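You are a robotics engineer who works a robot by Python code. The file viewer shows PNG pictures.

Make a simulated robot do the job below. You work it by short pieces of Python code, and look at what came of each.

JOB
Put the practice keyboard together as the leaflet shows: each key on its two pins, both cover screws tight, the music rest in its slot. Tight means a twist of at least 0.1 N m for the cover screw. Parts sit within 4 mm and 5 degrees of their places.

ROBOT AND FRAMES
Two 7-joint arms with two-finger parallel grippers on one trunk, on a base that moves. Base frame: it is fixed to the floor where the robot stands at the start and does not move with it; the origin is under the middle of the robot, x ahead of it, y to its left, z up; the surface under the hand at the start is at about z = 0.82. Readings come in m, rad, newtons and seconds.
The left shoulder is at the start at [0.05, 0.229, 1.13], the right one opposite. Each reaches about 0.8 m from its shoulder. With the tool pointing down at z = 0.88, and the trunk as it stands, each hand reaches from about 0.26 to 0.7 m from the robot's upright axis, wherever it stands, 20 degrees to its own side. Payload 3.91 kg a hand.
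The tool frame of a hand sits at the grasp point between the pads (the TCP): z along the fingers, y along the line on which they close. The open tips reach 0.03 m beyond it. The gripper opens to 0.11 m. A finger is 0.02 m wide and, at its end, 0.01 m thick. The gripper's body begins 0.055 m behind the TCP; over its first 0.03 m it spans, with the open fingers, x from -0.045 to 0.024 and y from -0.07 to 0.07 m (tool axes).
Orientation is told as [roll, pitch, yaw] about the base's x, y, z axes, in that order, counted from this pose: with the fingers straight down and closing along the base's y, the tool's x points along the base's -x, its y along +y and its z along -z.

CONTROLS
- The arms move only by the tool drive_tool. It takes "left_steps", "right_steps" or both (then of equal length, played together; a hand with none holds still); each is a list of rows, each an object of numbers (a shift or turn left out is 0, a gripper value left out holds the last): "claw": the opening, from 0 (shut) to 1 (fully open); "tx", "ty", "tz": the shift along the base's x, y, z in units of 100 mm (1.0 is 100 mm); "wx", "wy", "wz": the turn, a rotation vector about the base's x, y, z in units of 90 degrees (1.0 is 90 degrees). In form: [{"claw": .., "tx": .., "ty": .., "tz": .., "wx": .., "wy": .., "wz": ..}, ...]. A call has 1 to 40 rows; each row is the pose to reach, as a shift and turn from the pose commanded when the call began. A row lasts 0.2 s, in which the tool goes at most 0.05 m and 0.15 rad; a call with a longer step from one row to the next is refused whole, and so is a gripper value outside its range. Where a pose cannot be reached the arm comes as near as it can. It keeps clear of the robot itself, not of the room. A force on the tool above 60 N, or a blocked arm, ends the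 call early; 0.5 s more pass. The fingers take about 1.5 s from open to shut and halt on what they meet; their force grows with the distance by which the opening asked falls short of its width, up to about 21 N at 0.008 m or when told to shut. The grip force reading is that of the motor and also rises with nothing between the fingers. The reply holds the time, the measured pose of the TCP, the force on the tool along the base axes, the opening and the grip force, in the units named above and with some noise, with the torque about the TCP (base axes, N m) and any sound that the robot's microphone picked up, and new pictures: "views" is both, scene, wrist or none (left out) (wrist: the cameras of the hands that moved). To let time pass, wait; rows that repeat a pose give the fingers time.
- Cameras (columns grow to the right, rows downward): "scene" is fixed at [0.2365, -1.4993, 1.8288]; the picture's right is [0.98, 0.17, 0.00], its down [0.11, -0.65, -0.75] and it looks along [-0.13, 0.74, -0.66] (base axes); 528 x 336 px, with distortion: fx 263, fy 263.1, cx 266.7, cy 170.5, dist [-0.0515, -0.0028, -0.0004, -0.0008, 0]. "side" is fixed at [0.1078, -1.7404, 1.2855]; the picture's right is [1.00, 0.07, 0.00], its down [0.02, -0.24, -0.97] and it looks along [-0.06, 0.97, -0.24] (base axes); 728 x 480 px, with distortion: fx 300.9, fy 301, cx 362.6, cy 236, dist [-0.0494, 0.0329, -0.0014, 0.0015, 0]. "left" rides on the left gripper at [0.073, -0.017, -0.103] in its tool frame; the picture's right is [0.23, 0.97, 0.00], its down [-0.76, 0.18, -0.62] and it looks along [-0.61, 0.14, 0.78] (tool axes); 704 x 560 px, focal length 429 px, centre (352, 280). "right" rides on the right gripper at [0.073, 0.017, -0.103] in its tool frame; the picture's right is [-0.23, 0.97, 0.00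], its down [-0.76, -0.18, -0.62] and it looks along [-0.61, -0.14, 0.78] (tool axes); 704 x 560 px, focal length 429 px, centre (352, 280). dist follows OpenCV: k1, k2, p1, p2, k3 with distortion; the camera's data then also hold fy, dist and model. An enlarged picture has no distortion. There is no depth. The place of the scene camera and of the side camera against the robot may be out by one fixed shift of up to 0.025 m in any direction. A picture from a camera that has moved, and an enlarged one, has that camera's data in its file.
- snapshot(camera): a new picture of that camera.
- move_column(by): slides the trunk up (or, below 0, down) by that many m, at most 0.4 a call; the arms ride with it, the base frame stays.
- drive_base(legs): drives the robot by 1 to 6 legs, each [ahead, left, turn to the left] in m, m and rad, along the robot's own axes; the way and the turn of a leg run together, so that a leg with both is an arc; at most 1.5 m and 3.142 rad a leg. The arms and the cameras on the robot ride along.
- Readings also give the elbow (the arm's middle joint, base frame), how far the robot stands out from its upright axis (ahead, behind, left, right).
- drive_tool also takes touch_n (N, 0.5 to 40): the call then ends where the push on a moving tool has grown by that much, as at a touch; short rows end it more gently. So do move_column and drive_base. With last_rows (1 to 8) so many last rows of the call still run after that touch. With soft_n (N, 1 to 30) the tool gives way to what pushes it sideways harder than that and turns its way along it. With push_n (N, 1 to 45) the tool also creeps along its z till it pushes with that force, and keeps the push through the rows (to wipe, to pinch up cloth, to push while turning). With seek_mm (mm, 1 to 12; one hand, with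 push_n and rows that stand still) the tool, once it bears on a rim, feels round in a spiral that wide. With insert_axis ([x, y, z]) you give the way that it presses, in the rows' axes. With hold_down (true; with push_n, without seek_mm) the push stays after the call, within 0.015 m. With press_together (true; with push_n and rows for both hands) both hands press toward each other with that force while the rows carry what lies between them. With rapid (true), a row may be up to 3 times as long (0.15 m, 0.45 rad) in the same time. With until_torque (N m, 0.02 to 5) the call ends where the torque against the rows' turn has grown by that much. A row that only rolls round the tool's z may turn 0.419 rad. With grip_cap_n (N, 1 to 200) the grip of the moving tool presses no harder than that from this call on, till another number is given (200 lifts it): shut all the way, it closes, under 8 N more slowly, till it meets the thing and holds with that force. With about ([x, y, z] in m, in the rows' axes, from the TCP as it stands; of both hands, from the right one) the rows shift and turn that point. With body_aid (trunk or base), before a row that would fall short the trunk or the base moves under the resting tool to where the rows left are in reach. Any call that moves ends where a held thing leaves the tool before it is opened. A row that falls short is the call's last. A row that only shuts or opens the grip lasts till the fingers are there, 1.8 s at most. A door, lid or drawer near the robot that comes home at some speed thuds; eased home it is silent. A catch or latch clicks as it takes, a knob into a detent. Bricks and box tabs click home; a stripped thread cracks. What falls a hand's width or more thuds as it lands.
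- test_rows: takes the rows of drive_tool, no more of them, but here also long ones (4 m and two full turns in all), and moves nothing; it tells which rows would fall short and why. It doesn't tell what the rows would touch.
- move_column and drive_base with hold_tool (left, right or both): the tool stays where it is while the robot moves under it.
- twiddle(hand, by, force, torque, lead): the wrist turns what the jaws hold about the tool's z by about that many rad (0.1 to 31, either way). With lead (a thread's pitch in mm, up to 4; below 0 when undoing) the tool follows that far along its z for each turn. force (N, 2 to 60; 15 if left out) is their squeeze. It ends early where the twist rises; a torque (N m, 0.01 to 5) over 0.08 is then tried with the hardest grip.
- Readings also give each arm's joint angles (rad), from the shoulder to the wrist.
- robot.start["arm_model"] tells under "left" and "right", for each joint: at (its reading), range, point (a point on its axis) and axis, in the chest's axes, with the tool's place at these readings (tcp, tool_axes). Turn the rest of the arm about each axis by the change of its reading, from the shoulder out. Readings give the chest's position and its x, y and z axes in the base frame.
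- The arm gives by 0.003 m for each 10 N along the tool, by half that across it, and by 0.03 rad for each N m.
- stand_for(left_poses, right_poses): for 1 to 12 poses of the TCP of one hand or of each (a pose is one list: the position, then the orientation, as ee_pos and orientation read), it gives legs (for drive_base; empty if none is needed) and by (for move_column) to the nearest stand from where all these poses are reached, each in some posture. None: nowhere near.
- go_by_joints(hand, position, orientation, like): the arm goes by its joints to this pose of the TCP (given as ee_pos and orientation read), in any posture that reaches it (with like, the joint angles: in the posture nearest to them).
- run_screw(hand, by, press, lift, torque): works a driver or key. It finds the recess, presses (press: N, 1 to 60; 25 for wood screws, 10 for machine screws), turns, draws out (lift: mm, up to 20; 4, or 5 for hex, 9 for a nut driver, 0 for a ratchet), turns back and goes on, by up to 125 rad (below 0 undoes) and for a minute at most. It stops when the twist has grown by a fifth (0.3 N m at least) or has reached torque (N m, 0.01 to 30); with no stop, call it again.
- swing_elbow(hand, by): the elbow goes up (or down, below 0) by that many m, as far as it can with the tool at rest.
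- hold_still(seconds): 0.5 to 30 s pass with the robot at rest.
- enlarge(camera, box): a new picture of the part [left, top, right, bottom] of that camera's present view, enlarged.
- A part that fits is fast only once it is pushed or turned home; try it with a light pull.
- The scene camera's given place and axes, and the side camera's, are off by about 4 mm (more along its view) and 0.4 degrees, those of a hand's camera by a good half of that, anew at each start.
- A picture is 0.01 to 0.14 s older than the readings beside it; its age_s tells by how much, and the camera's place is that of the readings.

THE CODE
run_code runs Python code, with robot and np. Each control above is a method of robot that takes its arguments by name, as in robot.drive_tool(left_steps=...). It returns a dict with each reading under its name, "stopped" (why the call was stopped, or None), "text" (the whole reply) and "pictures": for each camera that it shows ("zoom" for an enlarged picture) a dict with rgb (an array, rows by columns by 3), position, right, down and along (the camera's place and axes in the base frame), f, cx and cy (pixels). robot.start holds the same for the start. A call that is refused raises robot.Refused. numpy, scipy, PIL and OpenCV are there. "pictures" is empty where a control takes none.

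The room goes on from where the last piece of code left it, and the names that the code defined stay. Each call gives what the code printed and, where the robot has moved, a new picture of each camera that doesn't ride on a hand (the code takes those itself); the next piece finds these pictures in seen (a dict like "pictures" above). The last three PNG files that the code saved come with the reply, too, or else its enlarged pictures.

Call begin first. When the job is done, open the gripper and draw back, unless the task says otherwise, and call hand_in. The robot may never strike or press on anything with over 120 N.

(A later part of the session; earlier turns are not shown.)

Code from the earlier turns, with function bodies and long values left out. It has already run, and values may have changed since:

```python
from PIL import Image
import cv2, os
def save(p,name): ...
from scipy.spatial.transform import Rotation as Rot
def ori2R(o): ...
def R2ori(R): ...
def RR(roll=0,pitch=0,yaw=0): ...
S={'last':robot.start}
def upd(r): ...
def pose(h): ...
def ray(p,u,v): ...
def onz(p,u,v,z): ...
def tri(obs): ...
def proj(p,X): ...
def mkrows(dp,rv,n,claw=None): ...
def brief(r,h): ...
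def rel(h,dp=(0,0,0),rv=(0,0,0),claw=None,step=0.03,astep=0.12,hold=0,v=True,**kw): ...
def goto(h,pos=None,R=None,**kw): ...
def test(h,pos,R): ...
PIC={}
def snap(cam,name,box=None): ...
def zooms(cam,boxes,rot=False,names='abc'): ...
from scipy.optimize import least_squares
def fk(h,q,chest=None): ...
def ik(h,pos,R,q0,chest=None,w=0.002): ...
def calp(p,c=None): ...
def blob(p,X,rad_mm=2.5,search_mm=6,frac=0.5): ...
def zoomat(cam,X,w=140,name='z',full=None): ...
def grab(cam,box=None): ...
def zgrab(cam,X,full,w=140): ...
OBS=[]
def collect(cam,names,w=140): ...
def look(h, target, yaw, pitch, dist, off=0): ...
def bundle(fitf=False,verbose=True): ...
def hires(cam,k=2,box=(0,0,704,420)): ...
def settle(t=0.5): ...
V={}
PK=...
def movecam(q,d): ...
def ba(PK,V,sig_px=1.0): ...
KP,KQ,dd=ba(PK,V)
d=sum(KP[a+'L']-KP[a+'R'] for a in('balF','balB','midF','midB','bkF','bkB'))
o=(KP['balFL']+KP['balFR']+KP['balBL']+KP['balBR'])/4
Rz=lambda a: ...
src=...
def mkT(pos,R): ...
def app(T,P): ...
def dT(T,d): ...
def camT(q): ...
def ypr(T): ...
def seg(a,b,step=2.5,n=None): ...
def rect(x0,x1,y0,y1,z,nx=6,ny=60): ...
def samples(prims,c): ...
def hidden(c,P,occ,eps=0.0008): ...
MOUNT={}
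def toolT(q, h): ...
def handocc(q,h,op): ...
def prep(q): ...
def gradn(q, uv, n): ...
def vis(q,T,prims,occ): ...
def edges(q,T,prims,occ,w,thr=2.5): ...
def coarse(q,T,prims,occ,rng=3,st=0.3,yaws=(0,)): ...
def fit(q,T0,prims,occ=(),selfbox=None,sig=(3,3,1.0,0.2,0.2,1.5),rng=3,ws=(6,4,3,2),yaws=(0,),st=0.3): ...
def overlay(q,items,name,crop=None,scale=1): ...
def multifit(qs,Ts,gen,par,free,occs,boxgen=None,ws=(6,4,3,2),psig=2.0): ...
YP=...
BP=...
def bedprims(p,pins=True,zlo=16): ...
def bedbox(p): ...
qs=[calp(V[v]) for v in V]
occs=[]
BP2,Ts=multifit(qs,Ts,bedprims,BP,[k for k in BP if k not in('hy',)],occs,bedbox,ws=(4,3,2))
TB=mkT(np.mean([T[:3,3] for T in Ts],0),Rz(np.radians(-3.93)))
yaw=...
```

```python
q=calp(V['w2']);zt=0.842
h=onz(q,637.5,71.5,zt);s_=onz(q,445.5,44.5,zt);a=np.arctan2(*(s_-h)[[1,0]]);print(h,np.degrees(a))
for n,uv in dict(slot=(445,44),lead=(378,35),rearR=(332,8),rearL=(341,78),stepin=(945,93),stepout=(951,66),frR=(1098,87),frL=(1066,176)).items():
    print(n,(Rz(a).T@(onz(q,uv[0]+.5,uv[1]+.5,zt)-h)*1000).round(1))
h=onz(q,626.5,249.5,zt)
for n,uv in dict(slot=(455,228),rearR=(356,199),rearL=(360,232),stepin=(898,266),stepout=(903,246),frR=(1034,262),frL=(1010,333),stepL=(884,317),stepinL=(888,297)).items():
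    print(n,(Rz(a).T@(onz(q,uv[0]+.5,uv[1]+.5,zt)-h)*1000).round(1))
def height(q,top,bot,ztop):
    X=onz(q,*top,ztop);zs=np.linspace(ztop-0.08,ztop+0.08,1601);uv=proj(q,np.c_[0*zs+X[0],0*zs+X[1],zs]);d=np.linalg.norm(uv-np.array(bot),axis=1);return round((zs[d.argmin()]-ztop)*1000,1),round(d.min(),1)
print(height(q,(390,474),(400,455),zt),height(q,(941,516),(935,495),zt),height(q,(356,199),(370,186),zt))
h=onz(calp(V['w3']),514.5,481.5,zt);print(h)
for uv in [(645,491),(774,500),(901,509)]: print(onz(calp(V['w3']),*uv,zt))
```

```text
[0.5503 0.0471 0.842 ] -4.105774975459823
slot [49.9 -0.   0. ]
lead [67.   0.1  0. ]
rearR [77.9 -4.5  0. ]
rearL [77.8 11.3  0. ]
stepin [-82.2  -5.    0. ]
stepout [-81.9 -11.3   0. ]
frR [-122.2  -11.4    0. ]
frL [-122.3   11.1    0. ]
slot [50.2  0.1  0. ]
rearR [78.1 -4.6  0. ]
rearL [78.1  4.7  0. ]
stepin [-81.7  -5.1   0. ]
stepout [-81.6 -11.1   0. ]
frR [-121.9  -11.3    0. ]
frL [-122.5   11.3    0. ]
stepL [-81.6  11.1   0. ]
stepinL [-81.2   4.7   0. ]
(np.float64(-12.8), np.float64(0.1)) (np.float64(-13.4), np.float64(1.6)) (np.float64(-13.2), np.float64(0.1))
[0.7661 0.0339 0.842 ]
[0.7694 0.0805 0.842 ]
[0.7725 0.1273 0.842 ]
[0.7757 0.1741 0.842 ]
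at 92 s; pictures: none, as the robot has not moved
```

```python
WP=dict(xf=-122,xs=-82,xr=78,w=11.2,n=4.7,t=13,ha=2.8,hb=2.0,sa=4.3,sb=2.0,xl=67,rl=4.2)
def wk_y(ty,p=WP): return {'C':(-p['n'],p['w']),'D':(-p['n'],p['n']),'E':(-p['w'],p['n']),'X':(-p['w'],p['w'])}[ty]
def wkprims(ty,p=WP):
    y0,y1=wk_y(ty,p);w=p['w'];pr=[]
    for y,s in((y0,-1),(y1,1)):
        pr+=[('seg',(p['xs'],y,0),(p['xr'],y,0),80),('seg',(p['xf'],s*w,0),(p['xs'],s*w,0),16)]
        if {'C':s<0,'D':True,'E':s>0,'X':False}[ty]: pr+=[('seg',(p['xs'],y,0),(p['xs'],s*w,0),5)]
    pr+=[('seg',(p['xf'],-w,0),(p['xf'],w,0),14),('seg',(p['xr'],y0,0),(p['xr'],y1,0),10)]
    pr+=[('ell',(0,0,0),p['ha'],p['hb'],24),('ell',(50,0,0),p['sa'],p['sb'],24),('ell',(p['xl'],0,0),p['rl'],p['rl'],16)]
    return pr
def wkbox(ty,p=WP):
    y0,y1=wk_y(ty,p);return [((p['xs'],y0,-p['t']),(p['xr'],y1,0)),((p['xf'],-p['w'],-p['t']),(p['xs'],p['w'],0))]
WK={0:['C',[0.5503,0.0471]],1:['D',[0.5537,0.094]],2:['E',[0.557,0.141]],3:['D',[0.5603,0.188]],4:['D',[0.7661,0.0339]],5:['E',[0.7694,0.0805]],6:['C',[0.7725,0.1273]],7:['X',[0.7757,0.1741]]}
TK={i:mkT(np.r_[v[1],0.8415],Rz(np.radians(-3.95))) for i,v in WK.items()}
qs=[calp(V[v]) for v in('w1','w2')];occs=[handocc(q,'left',0.11) for q in qs]
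for i in (0,1,2):
    ty=WK[i][0];Ts=[]
    for q,oc in zip(qs,occs):
        T,inf=fit(q,TK[i],wkprims(ty),oc,wkbox(ty),sig=(3,3,0.7,0.15,0.15,1));Ts.append(T);print(ypr(T),inf)
    p2,Ts=multifit(qs,Ts,lambda p:wkprims(ty,p),WP,[k for k in WP if k!='t'],occs,ws=(4,3,2))
# straight down through a hole
R=RR(0,15,-4);c=MOUNT['left'][:3,3]
P=np.array([0.5537,0.094,0.842+0.2])-R@c;print(P)
goto('left',P,R,hold=2);settle()
full=grab('left');p=zgrab('left',np.array([0.5537,0.094,0.842]),full,60);save(p,'a.png');print(p['position'],p['f'])
```

```text
[550.39  47.49 841.68] rpy [-0.02  0.   -3.98] {'n': 254, 'of': 269, 'med': 0.19, 'sd': array([0.18, 0.13, 0.41, 0.15, 0.13, 0.06])}
[550.3  47.1 841.5] rpy [ 0.    0.   -3.95] {'n': 254, 'of': 285, 'med': 0.47, 'sd': array([0.15, 0.08, 0.44, 0.15, 0.15, 0.05])}
{'xf': (-122.24, 0.35), 'xs': (-81.6, 0.31), 'xr': (78.02, 0.23), 'w': (11.27, 0.05), 'n': (4.75, 0.06), 'ha': (2.66, 0.15), 'hb': (1.81, 0.13), 'sa': (3.9, 0.14), 'sb': (1.88, 0.11), 'xl': (67.05, 0.17), 'rl': (4.04, 0.09)} med 0.04657740825050627
[553.77  94.35 841.76] rpy [-0.01  0.01 -3.98] {'n': 237, 'of': 263, 'med': 0.35, 'sd': array([0.2 , 0.07, 0.45, 0.15, 0.13, 0.06])}
[553.5   93.88 842.43] rpy [ 0.03  0.05 -4.04] {'n': 271, 'of': 290, 'med': 0.33, 'sd': array([0.14, 0.12, 0.32, 0.15, 0.14, 0.07])}
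{'xf': (-122.03, 0.35), 'xs': (-81.4, 0.29), 'xr': (78.01, 0.26), 'w': (11.3, 0.09), 'n': (4.79, 0.03), 'ha': (2.61, 0.16), 'hb': (1.82, 0.14), 'sa': (3.8, 0.15), 'sb': (1.8, 0.12), 'xl': (67.0, 0.21), 'rl': (4.02, 0.12)} med 0.04187967581076069
[557.  141.  841.5] rpy [ 0.    0.   -3.95] {'n': 229, 'of': 244, 'med': 0.47, 'sd': array([0.2 , 0.06, 0.45, 0.15, 0.13, 0.06])}
[556.75 140.87 842.03] rpy [ 0.02  0.04 -4.06] {'n': 263, 'of': 273, 'med': 0.12, 'sd': array([0.16, 0.21, 0.4 , 0.15, 0.14, 0.09])}
{'xf': (-122.03, 0.36), 'xs': (-81.46, 0.36), 'xr': (78.0, 2.0), 'w': (11.23, 0.07), 'n': (4.72, 0.08), 'ha': (2.72, 0.17), 'hb': (1.91, 0.15), 'sa': (3.89, 0.16), 'sb': (1.91, 0.13), 'xl': (67.0, 0.25), 'rl': (3.98, 0.18)} med 0.07786343384286668
[0.5978 0.1078 0.9243]
l t=94.0 stop=None pos=[0.5992 0.1076 0.9235] ori=[-0.06 15.24 -4.3 ] F=[0.0, -0.3, 0.0] M=[0.0, 0.0, 0.01] op=0.1101 g=0.1
[0.552  0.0959 1.0437] 5002.2
at 95 s; pictures: scene, side, a.png
```

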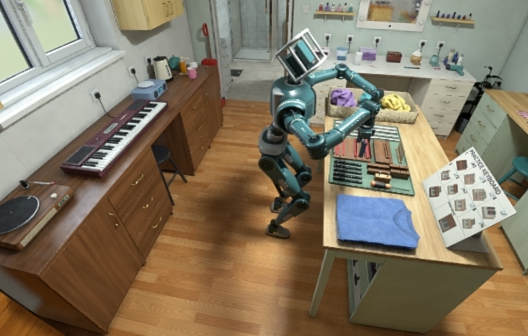

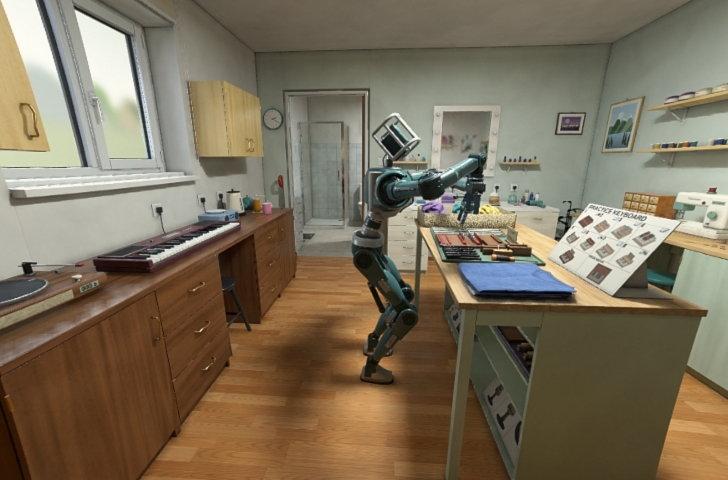

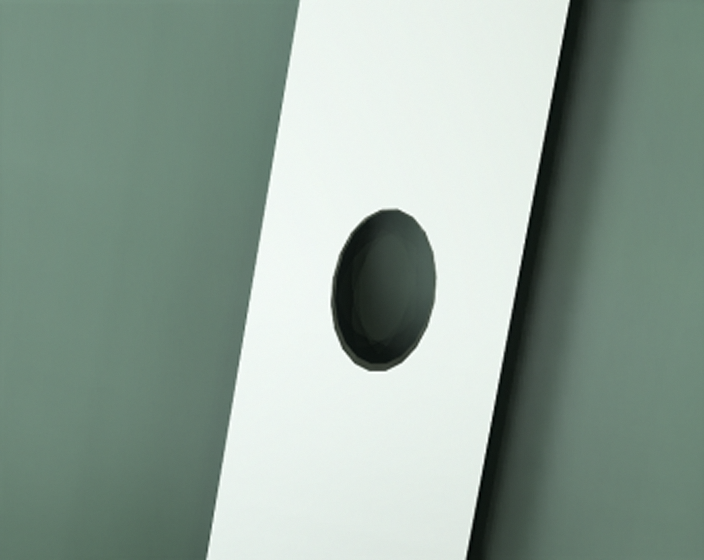

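```python
WP.update(xf=-122,xs=-81.5,xr=78,w=11.25,n=4.75,ha=2.68,hb=1.85,sa=3.87,sb=1.86,rl=4.0)
goto('left',[0.53,0.06,0.95],RR(0,0,86))
goto('left',[0.53,0.05,0.93],RR(0,0,176),hold=1)
q0=calp(hires('left',2,(0,0,704,380)))
r=rel('left',claw=0.03/0.11,hold=3)
q1=calp(hires('left',2,(0,0,704,380)))
def fingerprims(op):
    w=op*500;pr=[]
    for s in(1,-1):
        pr+=[('seg',(-10,s*w,30),(10,s*w,30),10),('seg',(10,s*w,30),(10,s*w,0),15),('seg',(-10,s*w,30),(-10,s*w,0),15),('seg',(10,s*w,30),(10,s*(w+10),30),5)]
    return pr
overlay(q0,[(toolT(q0,'left'),fingerprims(0.11),[],(255,0,0))],'a')
overlay(q1,[(toolT(q1,'left'),fingerprims(r['left_opening']),[],(255,0,0))],'b')
```

```text
l t=97.8 stop=None pos=[0.5276 0.0587 0.9501] ori=[-0.34 -0.11 86.  ] F=[0.1, 0.6, -0.6] M=[-0.01, -0.03, -0.01] op=0.1101 g=0.1
l t=101.3 stop=None pos=[0.531  0.0505 0.931 ] ori=[  0.23   0.   176.13] F=[-0.6, -0.3, -0.6] M=[0.01, 0.01, 0.01] op=0.1101 g=0.2
l t=103.2 stop=None pos=[0.531  0.0505 0.931 ] ori=[  0.23   0.   176.13] F=[0.3, -0.6, -0.4] M=[0.0, -0.01, -0.01] op=0.0298 g=0.1
at 103 s; pictures: scene, side, a.png, b.png
```

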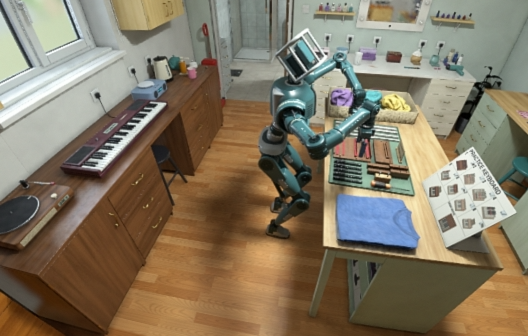

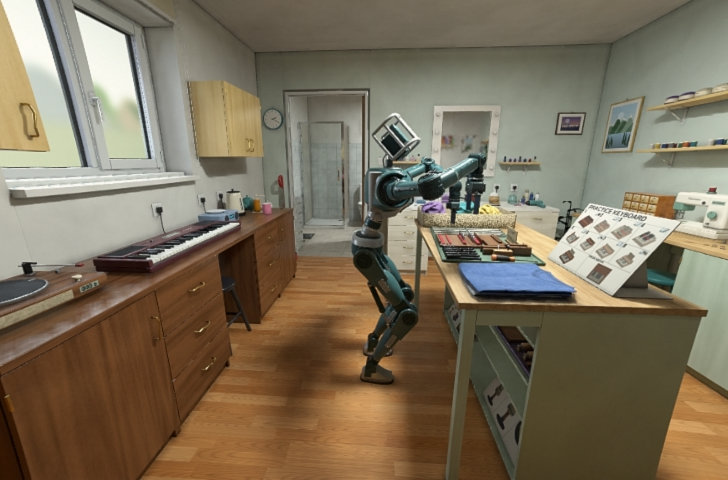

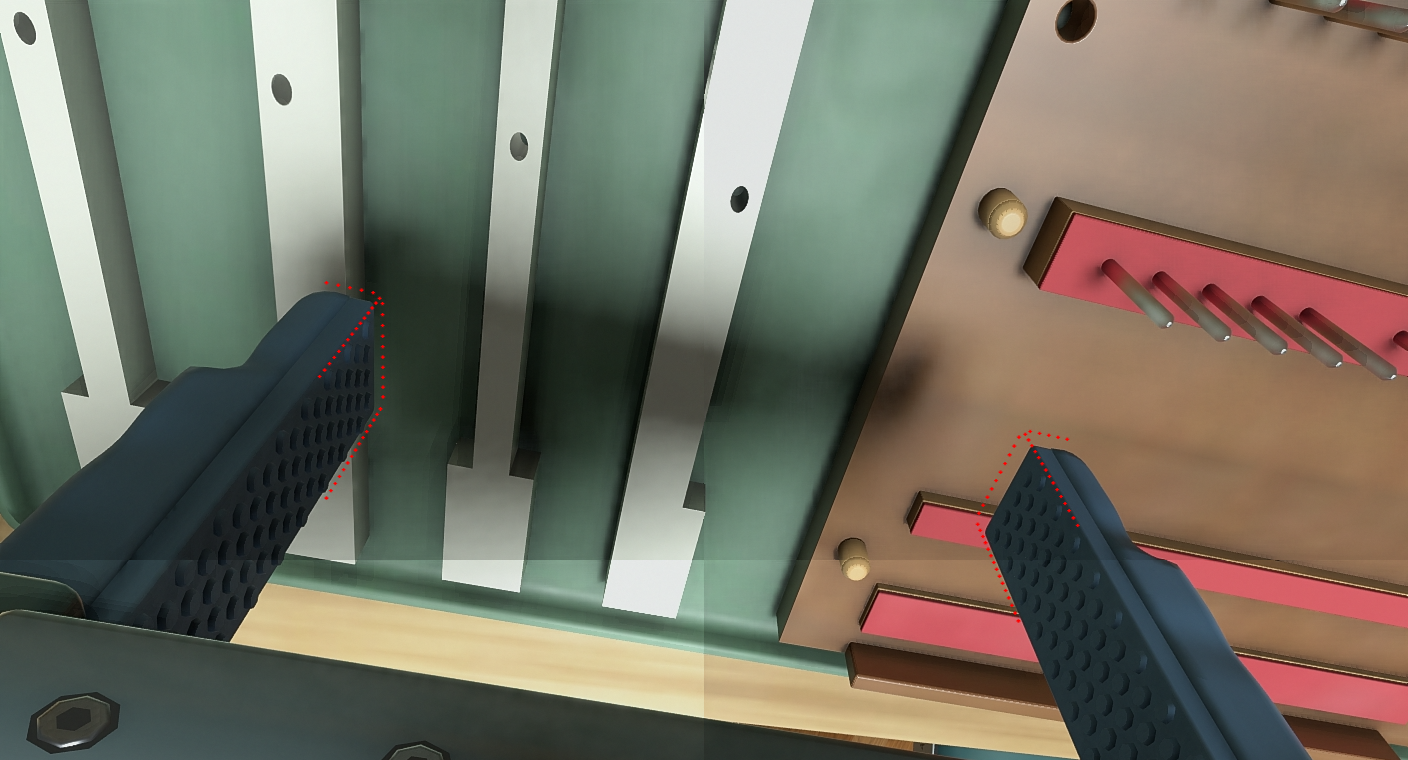

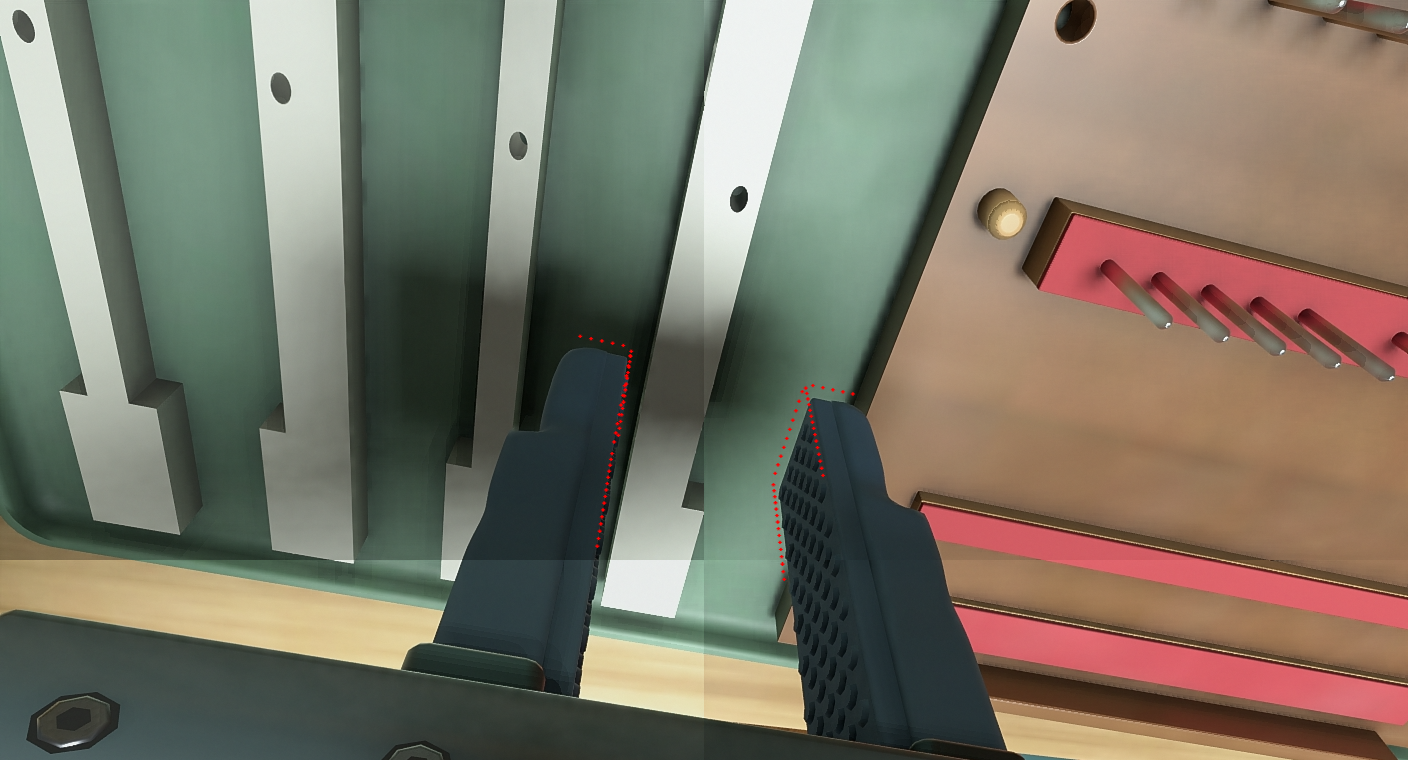

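```python
def tipfit(h,data):
    def f(x):
        res=[]
        for q,op,s,far,uv in data:
            X=np.array([x[0] if not far else x[1],x[3]+s*(op*500+x[4]),x[2]])/1000
            res+=list(proj(q,app(toolT(q,h),X))-np.array(uv)-.5)
        return res
    s=least_squares(f,[10,-10,30,0,0]);print('near x, far x, z, ycentre, pad',s.x.round(2),np.round(s.fun,1));return s.x
tipfit('left',[(q0,.1101,-1,0,(373,303)),(q0,.1101,-1,1,(374,412)),(q0,.1101,1,0,(1031,447)),(q0,.1101,1,1,(986,531)),(q1,.0298,-1,0,(628,358)),(q1,.0298,1,0,(812,399)),(q1,.0298,1,1,(779,494))])
oc=handocc(q1,'left',0.03)
for i in range(3):
    T,inf=fit(q1,TK[i],wkprims(WK[i][0]),oc,wkbox(WK[i][0]),sig=(3,3,1,0.15,0.15,1));print(ypr(T),inf)
T,inf=fit(q1,TB,bedprims(BP),oc,bedbox(BP));print(ypr(T),inf,ypr(TB))
```

```text
near x, far x, z, ycentre, pad [  9.39 -10.02  26.45   0.37   0.73] [-0.4  2.9  0.   1.8  1.7 -3.  -0.5  0.3 -0.9  1.2 -0.4 -1.3  0.5 -2.3]
[551.53  47.67 841.46] rpy [-0.   -0.02 -4.03] {'n': 165, 'of': 193, 'med': 0.08, 'sd': array([0.2 , 0.06, 0.46, 0.15, 0.13, 0.06])}
[554.86  94.43 841.59] rpy [ 0.  0. -4.] {'n': 109, 'of': 109, 'med': 0.04, 'sd': array([0.26, 0.13, 0.87, 0.15, 0.15, 0.11])}
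[557.9  141.46 840.58] rpy [-0.03 -0.   -4.01] {'n': 165, 'of': 172, 'med': 0.26, 'sd': array([0.24, 0.19, 0.5 , 0.15, 0.14, 0.08])}
[ 548.17 -111.59  842.49] rpy [-0.15  0.09 -4.04] {'n': 321, 'of': 350, 'med': 0.12, 'sd': array([0.12, 0.15, 0.25, 0.13, 0.09, 0.08])} [ 548.86 -111.33  842.25] rpy [ 0.    0.   -3.93]
at 103 s; pictures: none, as the robot has not moved
```

```python
Tb,inf=fit(q1,TB,bedprims(BP),oc,bedbox(BP))
Tk,inf=fit(q1,TK[0],wkprims('C'),oc,wkbox('C'),sig=(3,3,1,0.15,0.15,1))
overlay(q1,[(Tb,bedprims(BP),oc+[(Tb,bedbox(BP))],(0,255,0)),(Tk,wkprims('C'),oc,(255,0,0))],'a',crop=(580,0,1408,660),scale=1.5)
for v in ('k1','k2','k3','k4','w1'):
    q=calp(V[v]);oc2=handocc(q,'left',0.11)
    Tb,i1=fit(q,TB,bedprims(BP),oc2,bedbox(BP))
    Tk,i2=fit(q,Tb@np.linalg.inv(TB)@TK[0],wkprims('C'),oc2,wkbox('C'),sig=(3,3,1,0.05,0.05,1))
    print(v,ypr(np.linalg.inv(Tb)@Tk),i2)
```

```text
k1 [ -8.11 158.9   -0.68] rpy [ 0.    0.   -0.02] {'n': 168, 'of': 168, 'med': 0.07, 'sd': array([0.22, 0.45, 0.75, 0.05, 0.05, 0.09])}
k2 [ -8.27 158.82  -0.53] rpy [ 0. -0.  0.] {'n': 205, 'of': 205, 'med': 0.06, 'sd': array([0.56, 0.42, 0.65, 0.05, 0.05, 0.08])}
k3 [ -7.77 158.73  -0.69] rpy [ 0.    0.   -0.04] {'n': 131, 'of': 132, 'med': 0.1, 'sd': array([0.36, 0.72, 0.76, 0.05, 0.05, 0.15])}
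k4 [ -7.98 159.03  -0.96] rpy [ 0.   -0.    0.06] {'n': 166, 'of': 167, 'med': 0.08, 'sd': array([0.22, 0.28, 0.5 , 0.05, 0.05, 0.09])}
w1 [ -7.96 159.01  -1.05] rpy [-0. -0. -0.] {'n': 268, 'of': 269, 'med': 0.05, 'sd': array([0.11, 0.11, 0.33, 0.05, 0.05, 0.05])}
at 103 s; pictures: a.png
```

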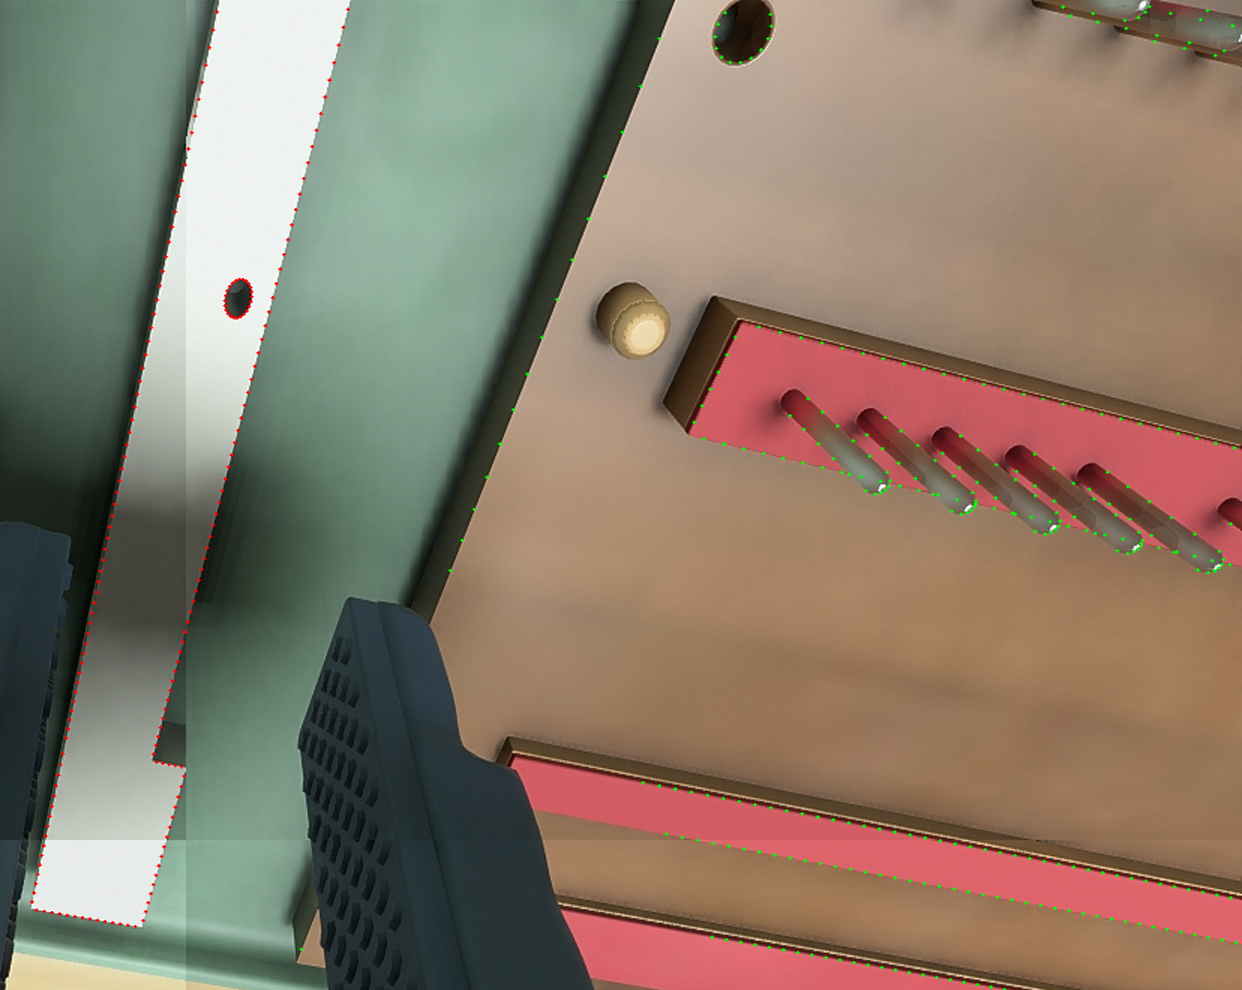

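```python
src2=r'''
R180=np.diag([1.,-1,-1])
def op(h): return S['last'][h+'_opening']
def view(h,k=2,box=(0,0,704,380)):
    return calp(hires(h,k,box))
def moveT(h,Tnow,Tnew,dither=False,**kw):
    dp=Tnew[:3,3]-Tnow[:3,3];rv=Rot.from_matrix(Tnew[:3,:3]@Tnow[:3,:3].T).as_rotvec()
    if dither and np.linalg.norm(dp)<0.003:
        rows=mkrows(dp+np.array([0,0,0.003]),rv,1)+mkrows(dp,rv,1)*3
        r=upd(robot.drive_tool(**{h+'_steps':rows}))
        return r
    kw.setdefault('hold',2)
    return rel(h,dp,rv,**kw)
def gotoT(h,T,**kw): return goto(h,T[:3,3],T[:3,:3],**kw)
def shift(T,x=0,y=0,z=0): return T@mkT(np.array([x,y,z])/1000,np.eye(3))
def level(T):
    a=np.arctan2(T[1,0],T[0,0]);return mkT(T[:3,3],Rz(a))
def grip(h,w,hold=1,**kw):
    return rel(h,claw=min(1,w/0.11),hold=hold,**kw)
def wgrasp(ty,gx=-26,gz=19):
    y0,y1=wk_y(ty);return mkT(np.array([gx,(y0+y1)/2,gz])/1000,R180)
def approach(h,Tobj,G,prims,box,w,up=25,sig=(3,3,1,0.15,0.15,1),name='a',extra=()):
    gotoT(h,shift(Tobj,z=up)@G,claw=w/0.11,hold=2,step=0.025);settle()
    q=view(h);oc=handocc(q,h,op(h))+list(extra)
    T,inf=fit(q,Tobj,prims,oc,box,sig=sig);print('obj',ypr(T),inf)
    assert inf['n']>0.6*inf['of'] and inf['n']>40
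    moveT(h,toolT(q,h),level(T)@G,step=0.006,touch_n=6);settle()
    q=view(h);oc=handocc(q,h,op(h))+list(extra)
    T,inf=fit(q,Tobj,prims,oc,box,sig=sig);print('obj',ypr(T),inf)
    print('tool in obj',ypr(np.linalg.inv(T)@toolT(q,h)@mkT([0,0,0],G[:3,:3].T)),'want',G[:3,3]*1000)
    overlay(q,[(T,prims,oc+[(T,box)],(255,0,0))],name)
    return q,T
'''
open('lib2.py','w').write(src2);exec(src2)
TB=mkT(TB[:3,3],Rz(np.radians(-3.96)))
for i in TK: TK[i][:3,3]+=np.array([0.001,0.0004,0])
G=wgrasp('C')
q,T=approach('left',TK[0],G,wkprims('C'),wkbox('C'),0.03)
```

```text
l t=104.1 stop=None pos=[0.5264 0.0527 0.8855] ori=[  0.23   0.   176.13] F=[0.7, -0.5, -0.4] M=[-0.03, -0.01, -0.04] op=0.0298 g=0.1
obj [550.6   48.11 841.02] rpy [ 0.   -0.01 -4.03] {'n': 143, 'of': 153, 'med': 0.09, 'sd': array([0.19, 0.07, 0.43, 0.15, 0.14, 0.06])}
l t=106.2 stop=None pos=[0.5244 0.0516 0.8617] ori=[  0.23   0.   176.13] F=[-1.1, -0.1, -0.6] M=[-0.05, 0.03, -0.01] op=0.0298 g=0.0
obj [550.48  47.86 841.14] rpy [ 0.    0.01 -4.05] {'n': 118, 'of': 132, 'med': 0.11, 'sd': array([0.2 , 0.07, 0.44, 0.15, 0.15, 0.07])}
tool in obj [-26.27   3.03  19.4 ] rpy [-0.2   0.09  0.1 ] want [-26.     3.25  19.  ]
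at 107 s; pictures: scene, side, a.png
```

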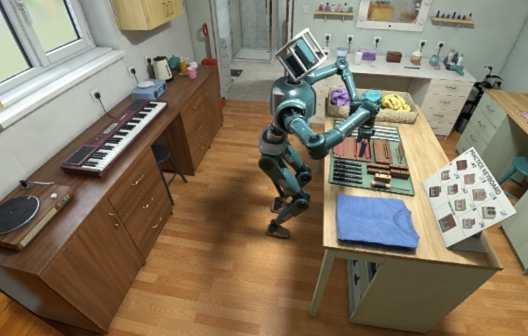

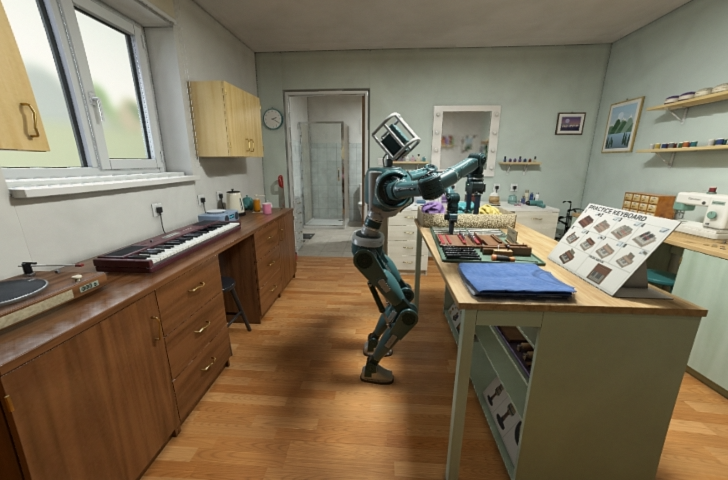

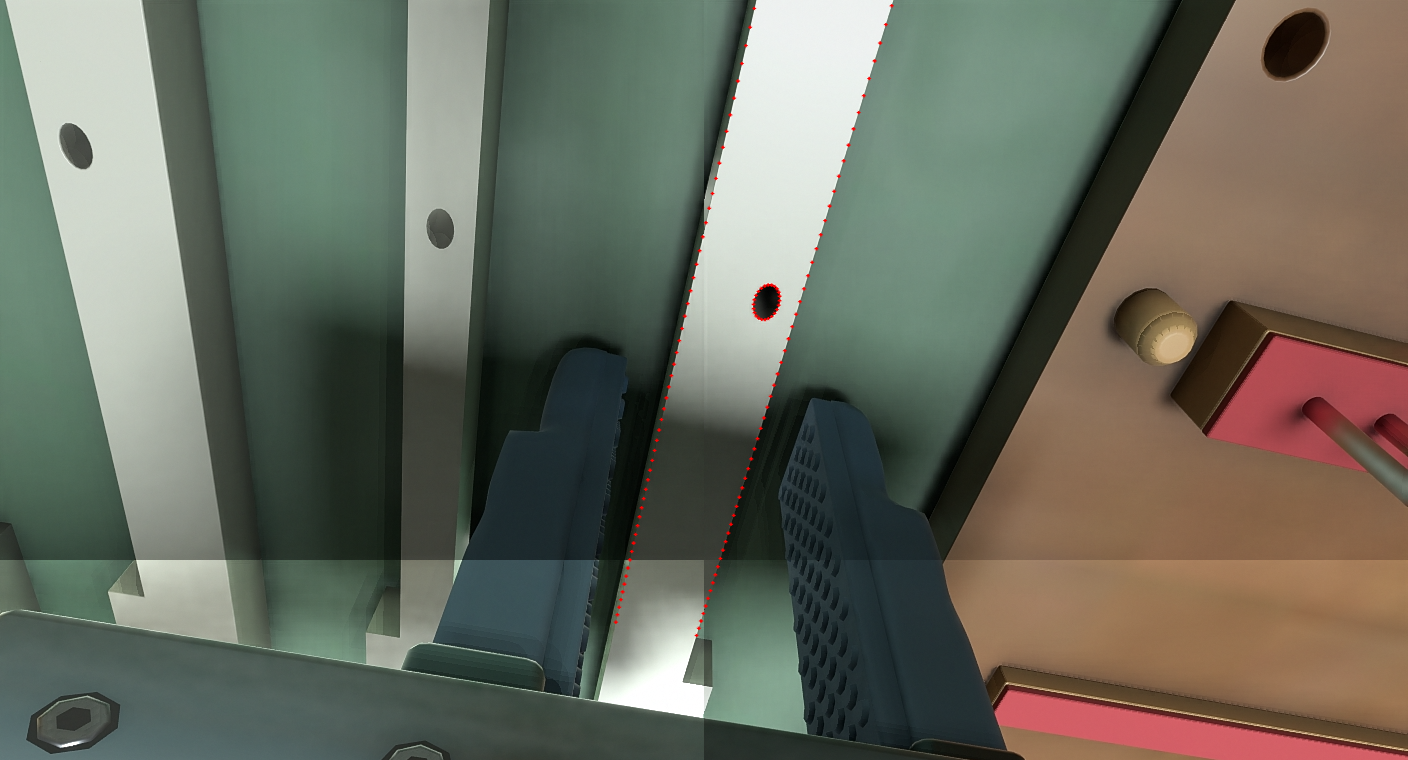

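```python
src3=r'''
def view(h,low=True):
    img=np.zeros((760,1408,3),np.uint8)
    a=grab(h,[0,0,352,280]);img[:560,:704]=a['rgb'];q=dict(a)
    img[:560,704:]=grab(h,[352,0,704,280])['rgb']
    if low:
        img[560:,:704]=grab(h,[0,280,352,560])['rgb'][:200];img[560:,704:]=grab(h,[352,280,704,560])['rgb'][:200]
        img[560:,352:1056]=grab(h,[176,100,528,380])['rgb'][360:]
    img[:560,352:1056]=grab(h,[176,0,528,280])['rgb']
    q['rgb']=img;q['seams']=(352,1056);return calp(q)
def prep(q):
    if 'g' not in q:
        im=cv2.GaussianBlur(np.sqrt(q['rgb'].astype(np.float32)+8)*12,(0,0),0.9)
        gx=cv2.Sobel(im,cv2.CV_32F,1,0,ksize=3)/8;gy=cv2.Sobel(im,cv2.CV_32F,0,1,ksize=3)/8
        for u in q.get('seams',range(704,im.shape[1],704)): gx[:,u-4:u+4]=0;gy[:,u-4:u+4]=0
        for v in range(560,im.shape[0],560): gx[v-4:v+4]=0;gy[v-4:v+4]=0
        q['g']=(gx,gy)
    return q['g']
def handocc(q,h,op):
    w=op*500+0.3
    bx=[((-11,w,-10),(11,w+12,28)),((-11,-w-12,-10),(11,-w,28)),((-12,w,-56),(12,w+19,12)),((-12,-w-19,-56),(12,-w,12)),((-47,-80,-90),(22,80,-54))]
    return [(toolT(q,h),bx)]
HELD={}
def inhand(h,q,prims,box,sig=(1.5,1.5,0.7,0.5,0.5,1),rng=2,**kw):
    Tt=toolT(q,h);oc=handocc(q,h,op(h))
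    T,inf=fit(q,Tt@HELD[h],prims,oc,box,sig=sig,rng=rng,**kw)
    return T,inf
'''
open('lib3.py','w').write(src3);exec(src3)
HELD['left']=np.linalg.inv(toolT(q,'left'))@T
grip('left',0,hold=2)
rel('left',(0,0,0.02),step=0.007);rel('left',(0,0,0.045),hold=2);settle()
q=view('left');T,inf=inhand('left',q,wkprims('C'),wkbox('C'));print(inf)
print('before',ypr(np.linalg.inv(HELD['left'])@mkT([0,0,0],R180)));HELD['left']=np.linalg.inv(toolT(q,'left'))@T;print('after',ypr(np.linalg.inv(HELD['left'])@mkT([0,0,0],R180)))
overlay(q,[(T,wkprims('C'),handocc(q,'left',op('left')),(255,0,0))],'a')
print(S['last']['text'])
```

```text
l t=107.9 stop=None pos=[0.5246 0.0515 0.8615] ori=[ -0.29  -0.11 176.24] F=[-0.5, 1.0, -0.1] M=[-0.01, 0.0, -0.02] op=0.0151 g=20.7
l t=108.9 stop=None pos=[0.5257 0.0508 0.8806] ori=[ -0.29  -0.11 176.13] F=[-0.4, -1.5, -0.5] M=[0.0, -0.01, 0.03] op=0.0151 g=20.5
l t=109.7 stop=None pos=[0.5264 0.051  0.9273] ori=[ -0.29  -0.11 176.13] F=[0.3, -1.3, -0.3] M=[0.03, 0.04, -0.01] op=0.0151 g=21.5
{'n': 98, 'of': 99, 'med': 0.07, 'sd': array([0.21, 0.08, 0.44, 0.49, 0.47, 0.11])}
before [-26.27   3.03  19.4 ] rpy [-0.2   0.09  0.1 ]
after [-26.36   3.56  19.28] rpy [-0.2   0.07  0.15]
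time: 110.2
left_ee_pos: [0.5264, 0.051, 0.9269]
left_orientation: [-0.005, -0.002, 3.076]
left_ft_force: [1.0, -0.2, -0.2]
left_mean force: [-0.08, 0.14, 0.19]
left_moment: [0.02, 0.01, 0.0]
left_opening: 0.0151
left_grasp_force: 21.3
left_joint angles: [1.963, 0.646, -2.108, 1.955, -1.375, 1.197, 1.117]
left_elbow: [0.4023, 0.3038, 1.2252]
right_ee_pos: [0.4999, -0.4195, 1.0808]
right_orientation: [0.002, 0.003, -0.005]
right_ft_force: [0.2, -0.7, 0.3]
right_mean force: [0.09, 0.45, 0.09]
right_moment: [-0.02, -0.01, -0.03]
right_opening: 0.1102
right_grasp_force: 0.1
right_joint angles: [1.862, 1.196, -1.464, 1.946, -1.321, 1.878, -2.34]
right_elbow: [0.2872, -0.6085, 1.1758]
trunk travel left (down, up): [-0.352, 0.151]
robot x, y, heading: [0.1086, -0.0969, 0.002]
stands out: [0.517, 0.295, 0.472, 0.574]
chest position: [0.1109, -0.099, 1.1346]
chest axes: [[1.0, 0.0017, 0.0], [-0.0017, 1.0, 0.0], [0.0, 0.0, 1.0]]
at 110 s; pictures: scene, side, a.png
```

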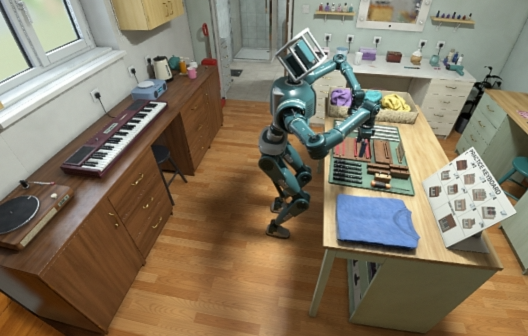

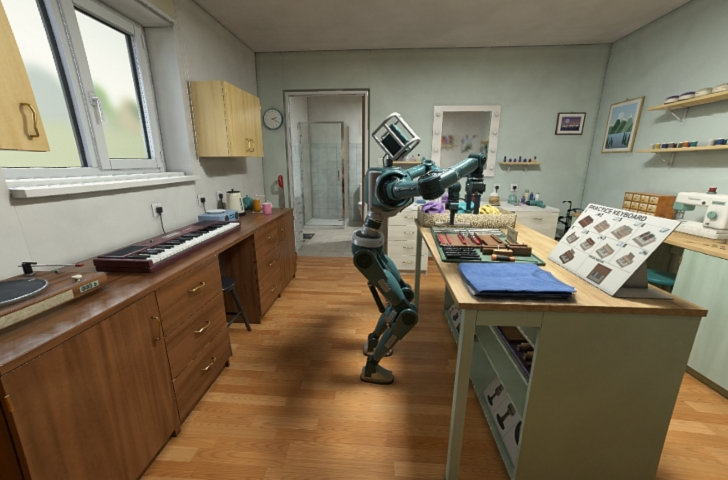

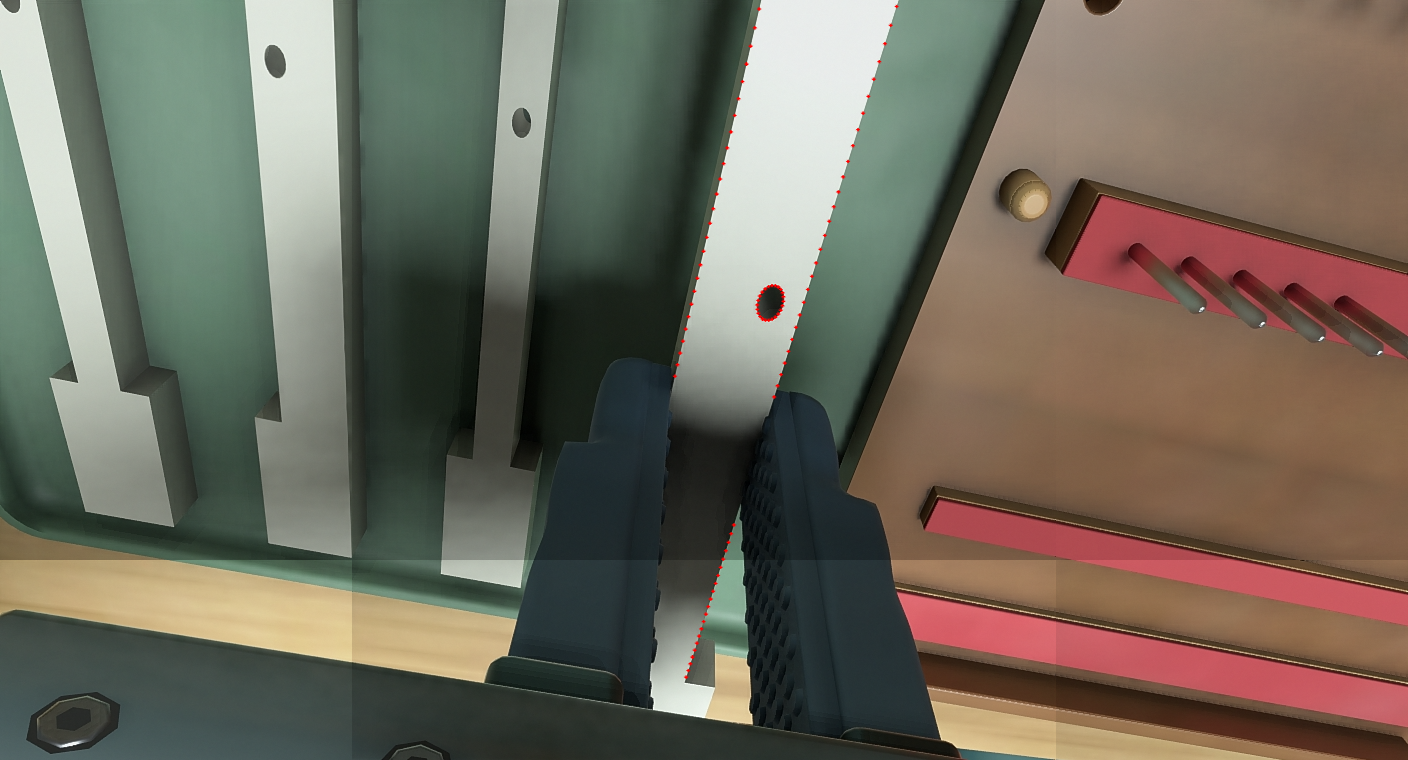

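```python
src4=r'''
PLACED={}
def placedocc(Tb):
    return [(Tb@v['T'],v['box']) for v in PLACED.values()]
def bedall(Tb=None):
    zlo=28 if len(PLACED) else 16
    return bedprims(BP)
def fitbed(q,h,held=None,T0=None,**kw):
    T0=TB if T0 is None else T0
    oc=handocc(q,h,op(h))+placedocc(T0)+([held] if held else [])
    T,inf=fit(q,T0,bedall(),oc,bedbox(BP),**kw)
    return T,inf,oc
def measure(h,prims,box,name=None,crop=None,**kw):
    q=view(h);Tk,i1=inhand(h,q,prims,box,**kw);Tb,i2,oc=fitbed(q,h,(Tk,box))
    assert i1['n']>0.6*i1['of'] and i2['n']>0.5*i2['of'],(i1,i2)
    if name: overlay(q,[(Tk,prims,handocc(q,h,op(h))+[(Tk,box)],(255,0,0)),(Tb,bedall(),oc+[(Tb,bedbox(BP))],(0,255,0))],name,crop)
    return q,Tk,Tb,i1,i2
def align(h,prims,box,goal,pts=((0,0,-13),(50,0,-13)),tol=(0.6,0.3),it=5,name='a',**kw):
    for k in range(it+1):
        q,Tk,Tb,i1,i2=measure(h,prims,box,name,**kw)
        A=np.linalg.inv(Tb)@Tk;E=(app(A,np.array(pts)/1000)-app(goal,np.array(pts)/1000))*1000
        e=np.degrees(Rot.from_matrix(A[:3,:3]@goal[:3,:3].T).as_rotvec())
        print(k,'err',E.round(2).tolist(),'rot',e.round(2),'fit',i1['n'],i1['of'],i2['n'],i2['of'],'sd',i2['sd'][:3],'bed',(Tb[:3,3]*1000).round(1))
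        if (np.abs(E[:,0]).max()<tol[0] and np.abs(E[:,1]).max()<tol[1]) or k==it: break
        Tt=toolT(q,h);g=goal.copy()
        if max(abs(e[0]),abs(e[1]))<0.6:
            g[:3,:3]=Rz(-np.radians(e[2]))@A[:3,:3];m=np.mean(pts,0)/1000;g[:3,3]=app(goal,m)-g[:3,:3]@m
        gain=1.0 if k==0 else 0.8
        Tn=Tb@g@np.linalg.inv(Tk)@Tt
        D=np.linalg.inv(Tt)@Tn;Tn=dT(Tt,gain*np.r_[D[:3,3],Rot.from_matrix(D[:3,:3]).as_rotvec()])
        moveT(h,Tt,Tn,dither=True,v=False);settle()
    return A,E
def keygoal(n,z): return mkT(np.array([0,YP[n],z])/1000,np.eye(3))
'''
open('lib4.py','w').write(src4);exec(src4)
gotoT('left',TB@keygoal('C',64)@np.linalg.inv(HELD['left']),hold=1)
gotoT('left',TB@keygoal('C',60)@np.linalg.inv(HELD['left']),hold=2);settle()
A,E=align('left',wkprims('C'),wkbox('C'),keygoal('C',59.5))
```

```text
l t=111.4 stop=None pos=[ 0.5284 -0.0244  0.924 ] ori=[  0.23  -0.11 176.18] F=[-0.1, 0.1, -1.0] M=[-0.04, 0.05, 0.01] op=0.0151 g=21.1
l t=112.0 stop=None pos=[ 0.5278 -0.0241  0.9216] ori=[  0.23  -0.11 176.18] F=[0.4, -0.4, -0.7] M=[0.01, 0.01, 0.01] op=0.0151 g=20.9
0 err [[-1.35, 1.31, 0.73], [-1.35, 1.24, 0.8]] rot [ 0.15 -0.08 -0.08] fit 99 100 394 435 sd [0.05 0.08 0.14] bed [ 547.8 -111.4  842.4]
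1 err [[0.02, 0.56, -0.11], [0.02, 0.48, -0.04]] rot [ 0.15 -0.08 -0.09] fit 99 100 395 443 sd [0.05 0.08 0.14] bed [ 547.2 -111.7  841.9]
2 err [[0.08, 0.57, 0.07], [0.08, 0.48, 0.14]] rot [ 0.16 -0.08 -0.11] fit 99 100 400 445 sd [0.05 0.08 0.13] bed [ 547.3 -111.8  841.9]
3 err [[0.23, -0.42, 0.26], [0.23, -0.52, 0.34]] rot [ 0.17 -0.1  -0.12] fit 99 100 395 446 sd [0.05 0.08 0.13] bed [ 549.3 -111.1  843.2]
4 err [[0.15, -0.06, -0.08], [0.15, -0.18, 0.0]] rot [ 0.16 -0.1  -0.13] fit 99 100 394 445 sd [0.05 0.08 0.13] bed [ 549.3 -111.2  843.2]
at 118 s; pictures: scene, side, a.png
```

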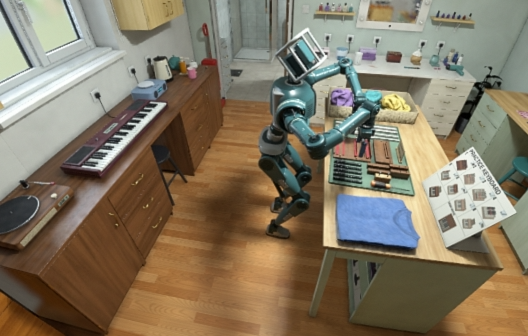

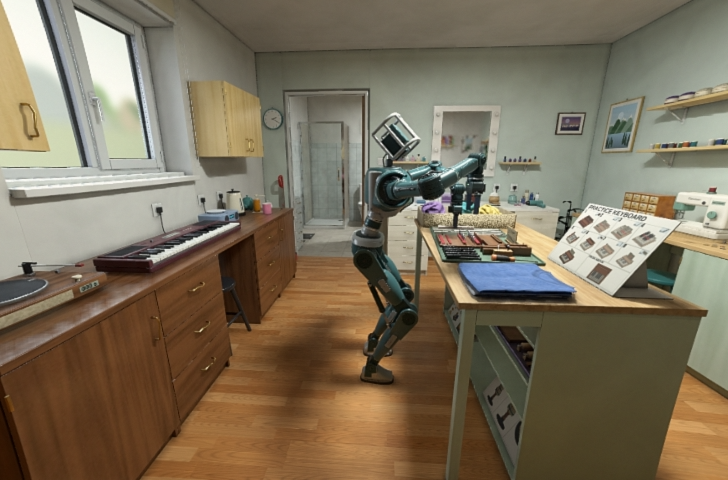

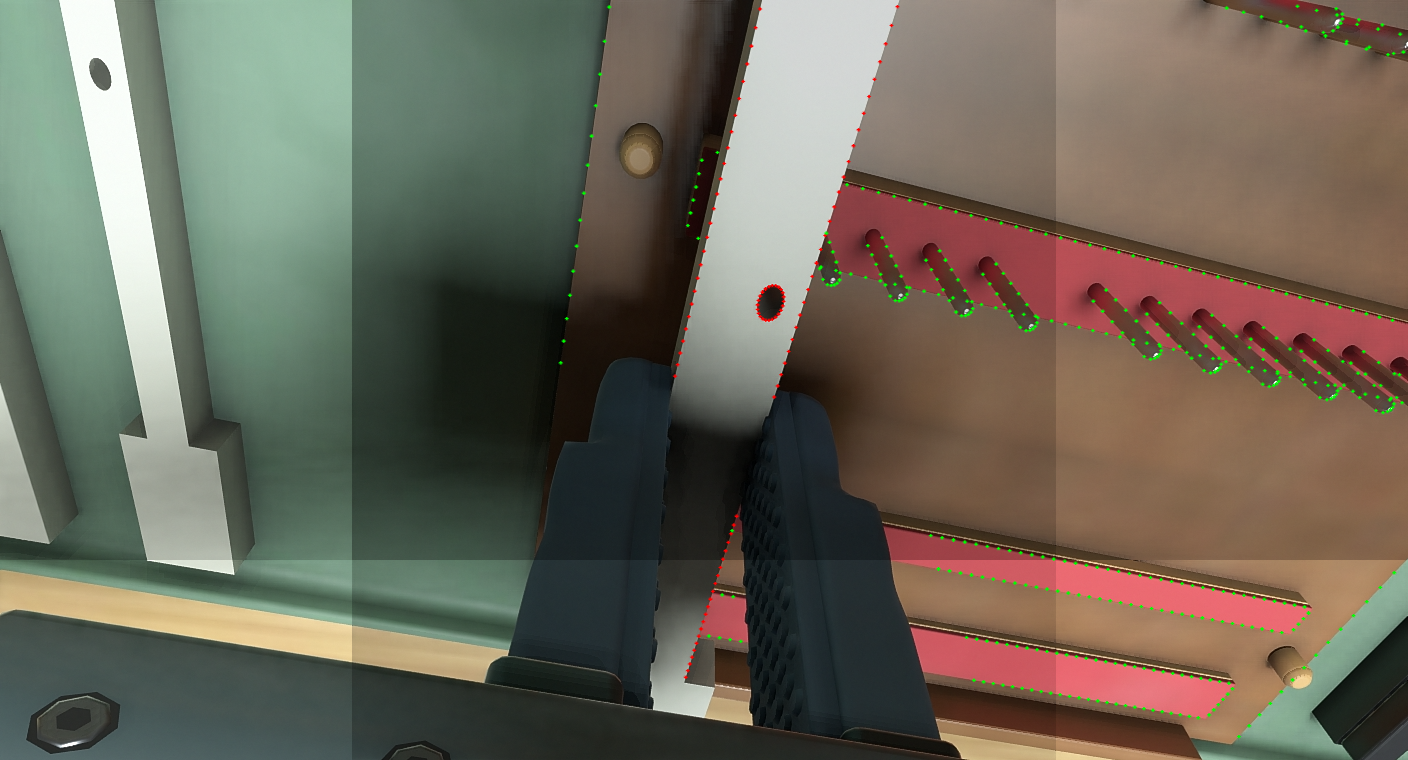

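```python
r=rel('left',(0,0,-0.014),step=0.0007,touch_n=3,hold=2);settle();print(S['last']['left_mean force'])
q,Tk,Tb,i1,i2=measure('left',wkprims('C'),wkbox('C'));print(ypr(np.linalg.inv(Tb)@Tk),ypr(Tb))
save(q,'a.png')
```

```text
l t=122.7 stop=None pos=[ 0.5288 -0.0244  0.9069] ori=[  0.23  -0.11 176.18] F=[0.1, -0.6, 0.0] M=[0.01, 0.0, -0.02] op=0.0151 g=21.2
[-0.2, 0.03, 0.2]
[ 0.03 82.08 45.66] rpy [ 0.16 -0.08 -0.16] [ 547.6  -111.04  842.13] rpy [-0.14  0.03 -3.99]
at 123 s; pictures: scene, side, a.png
```

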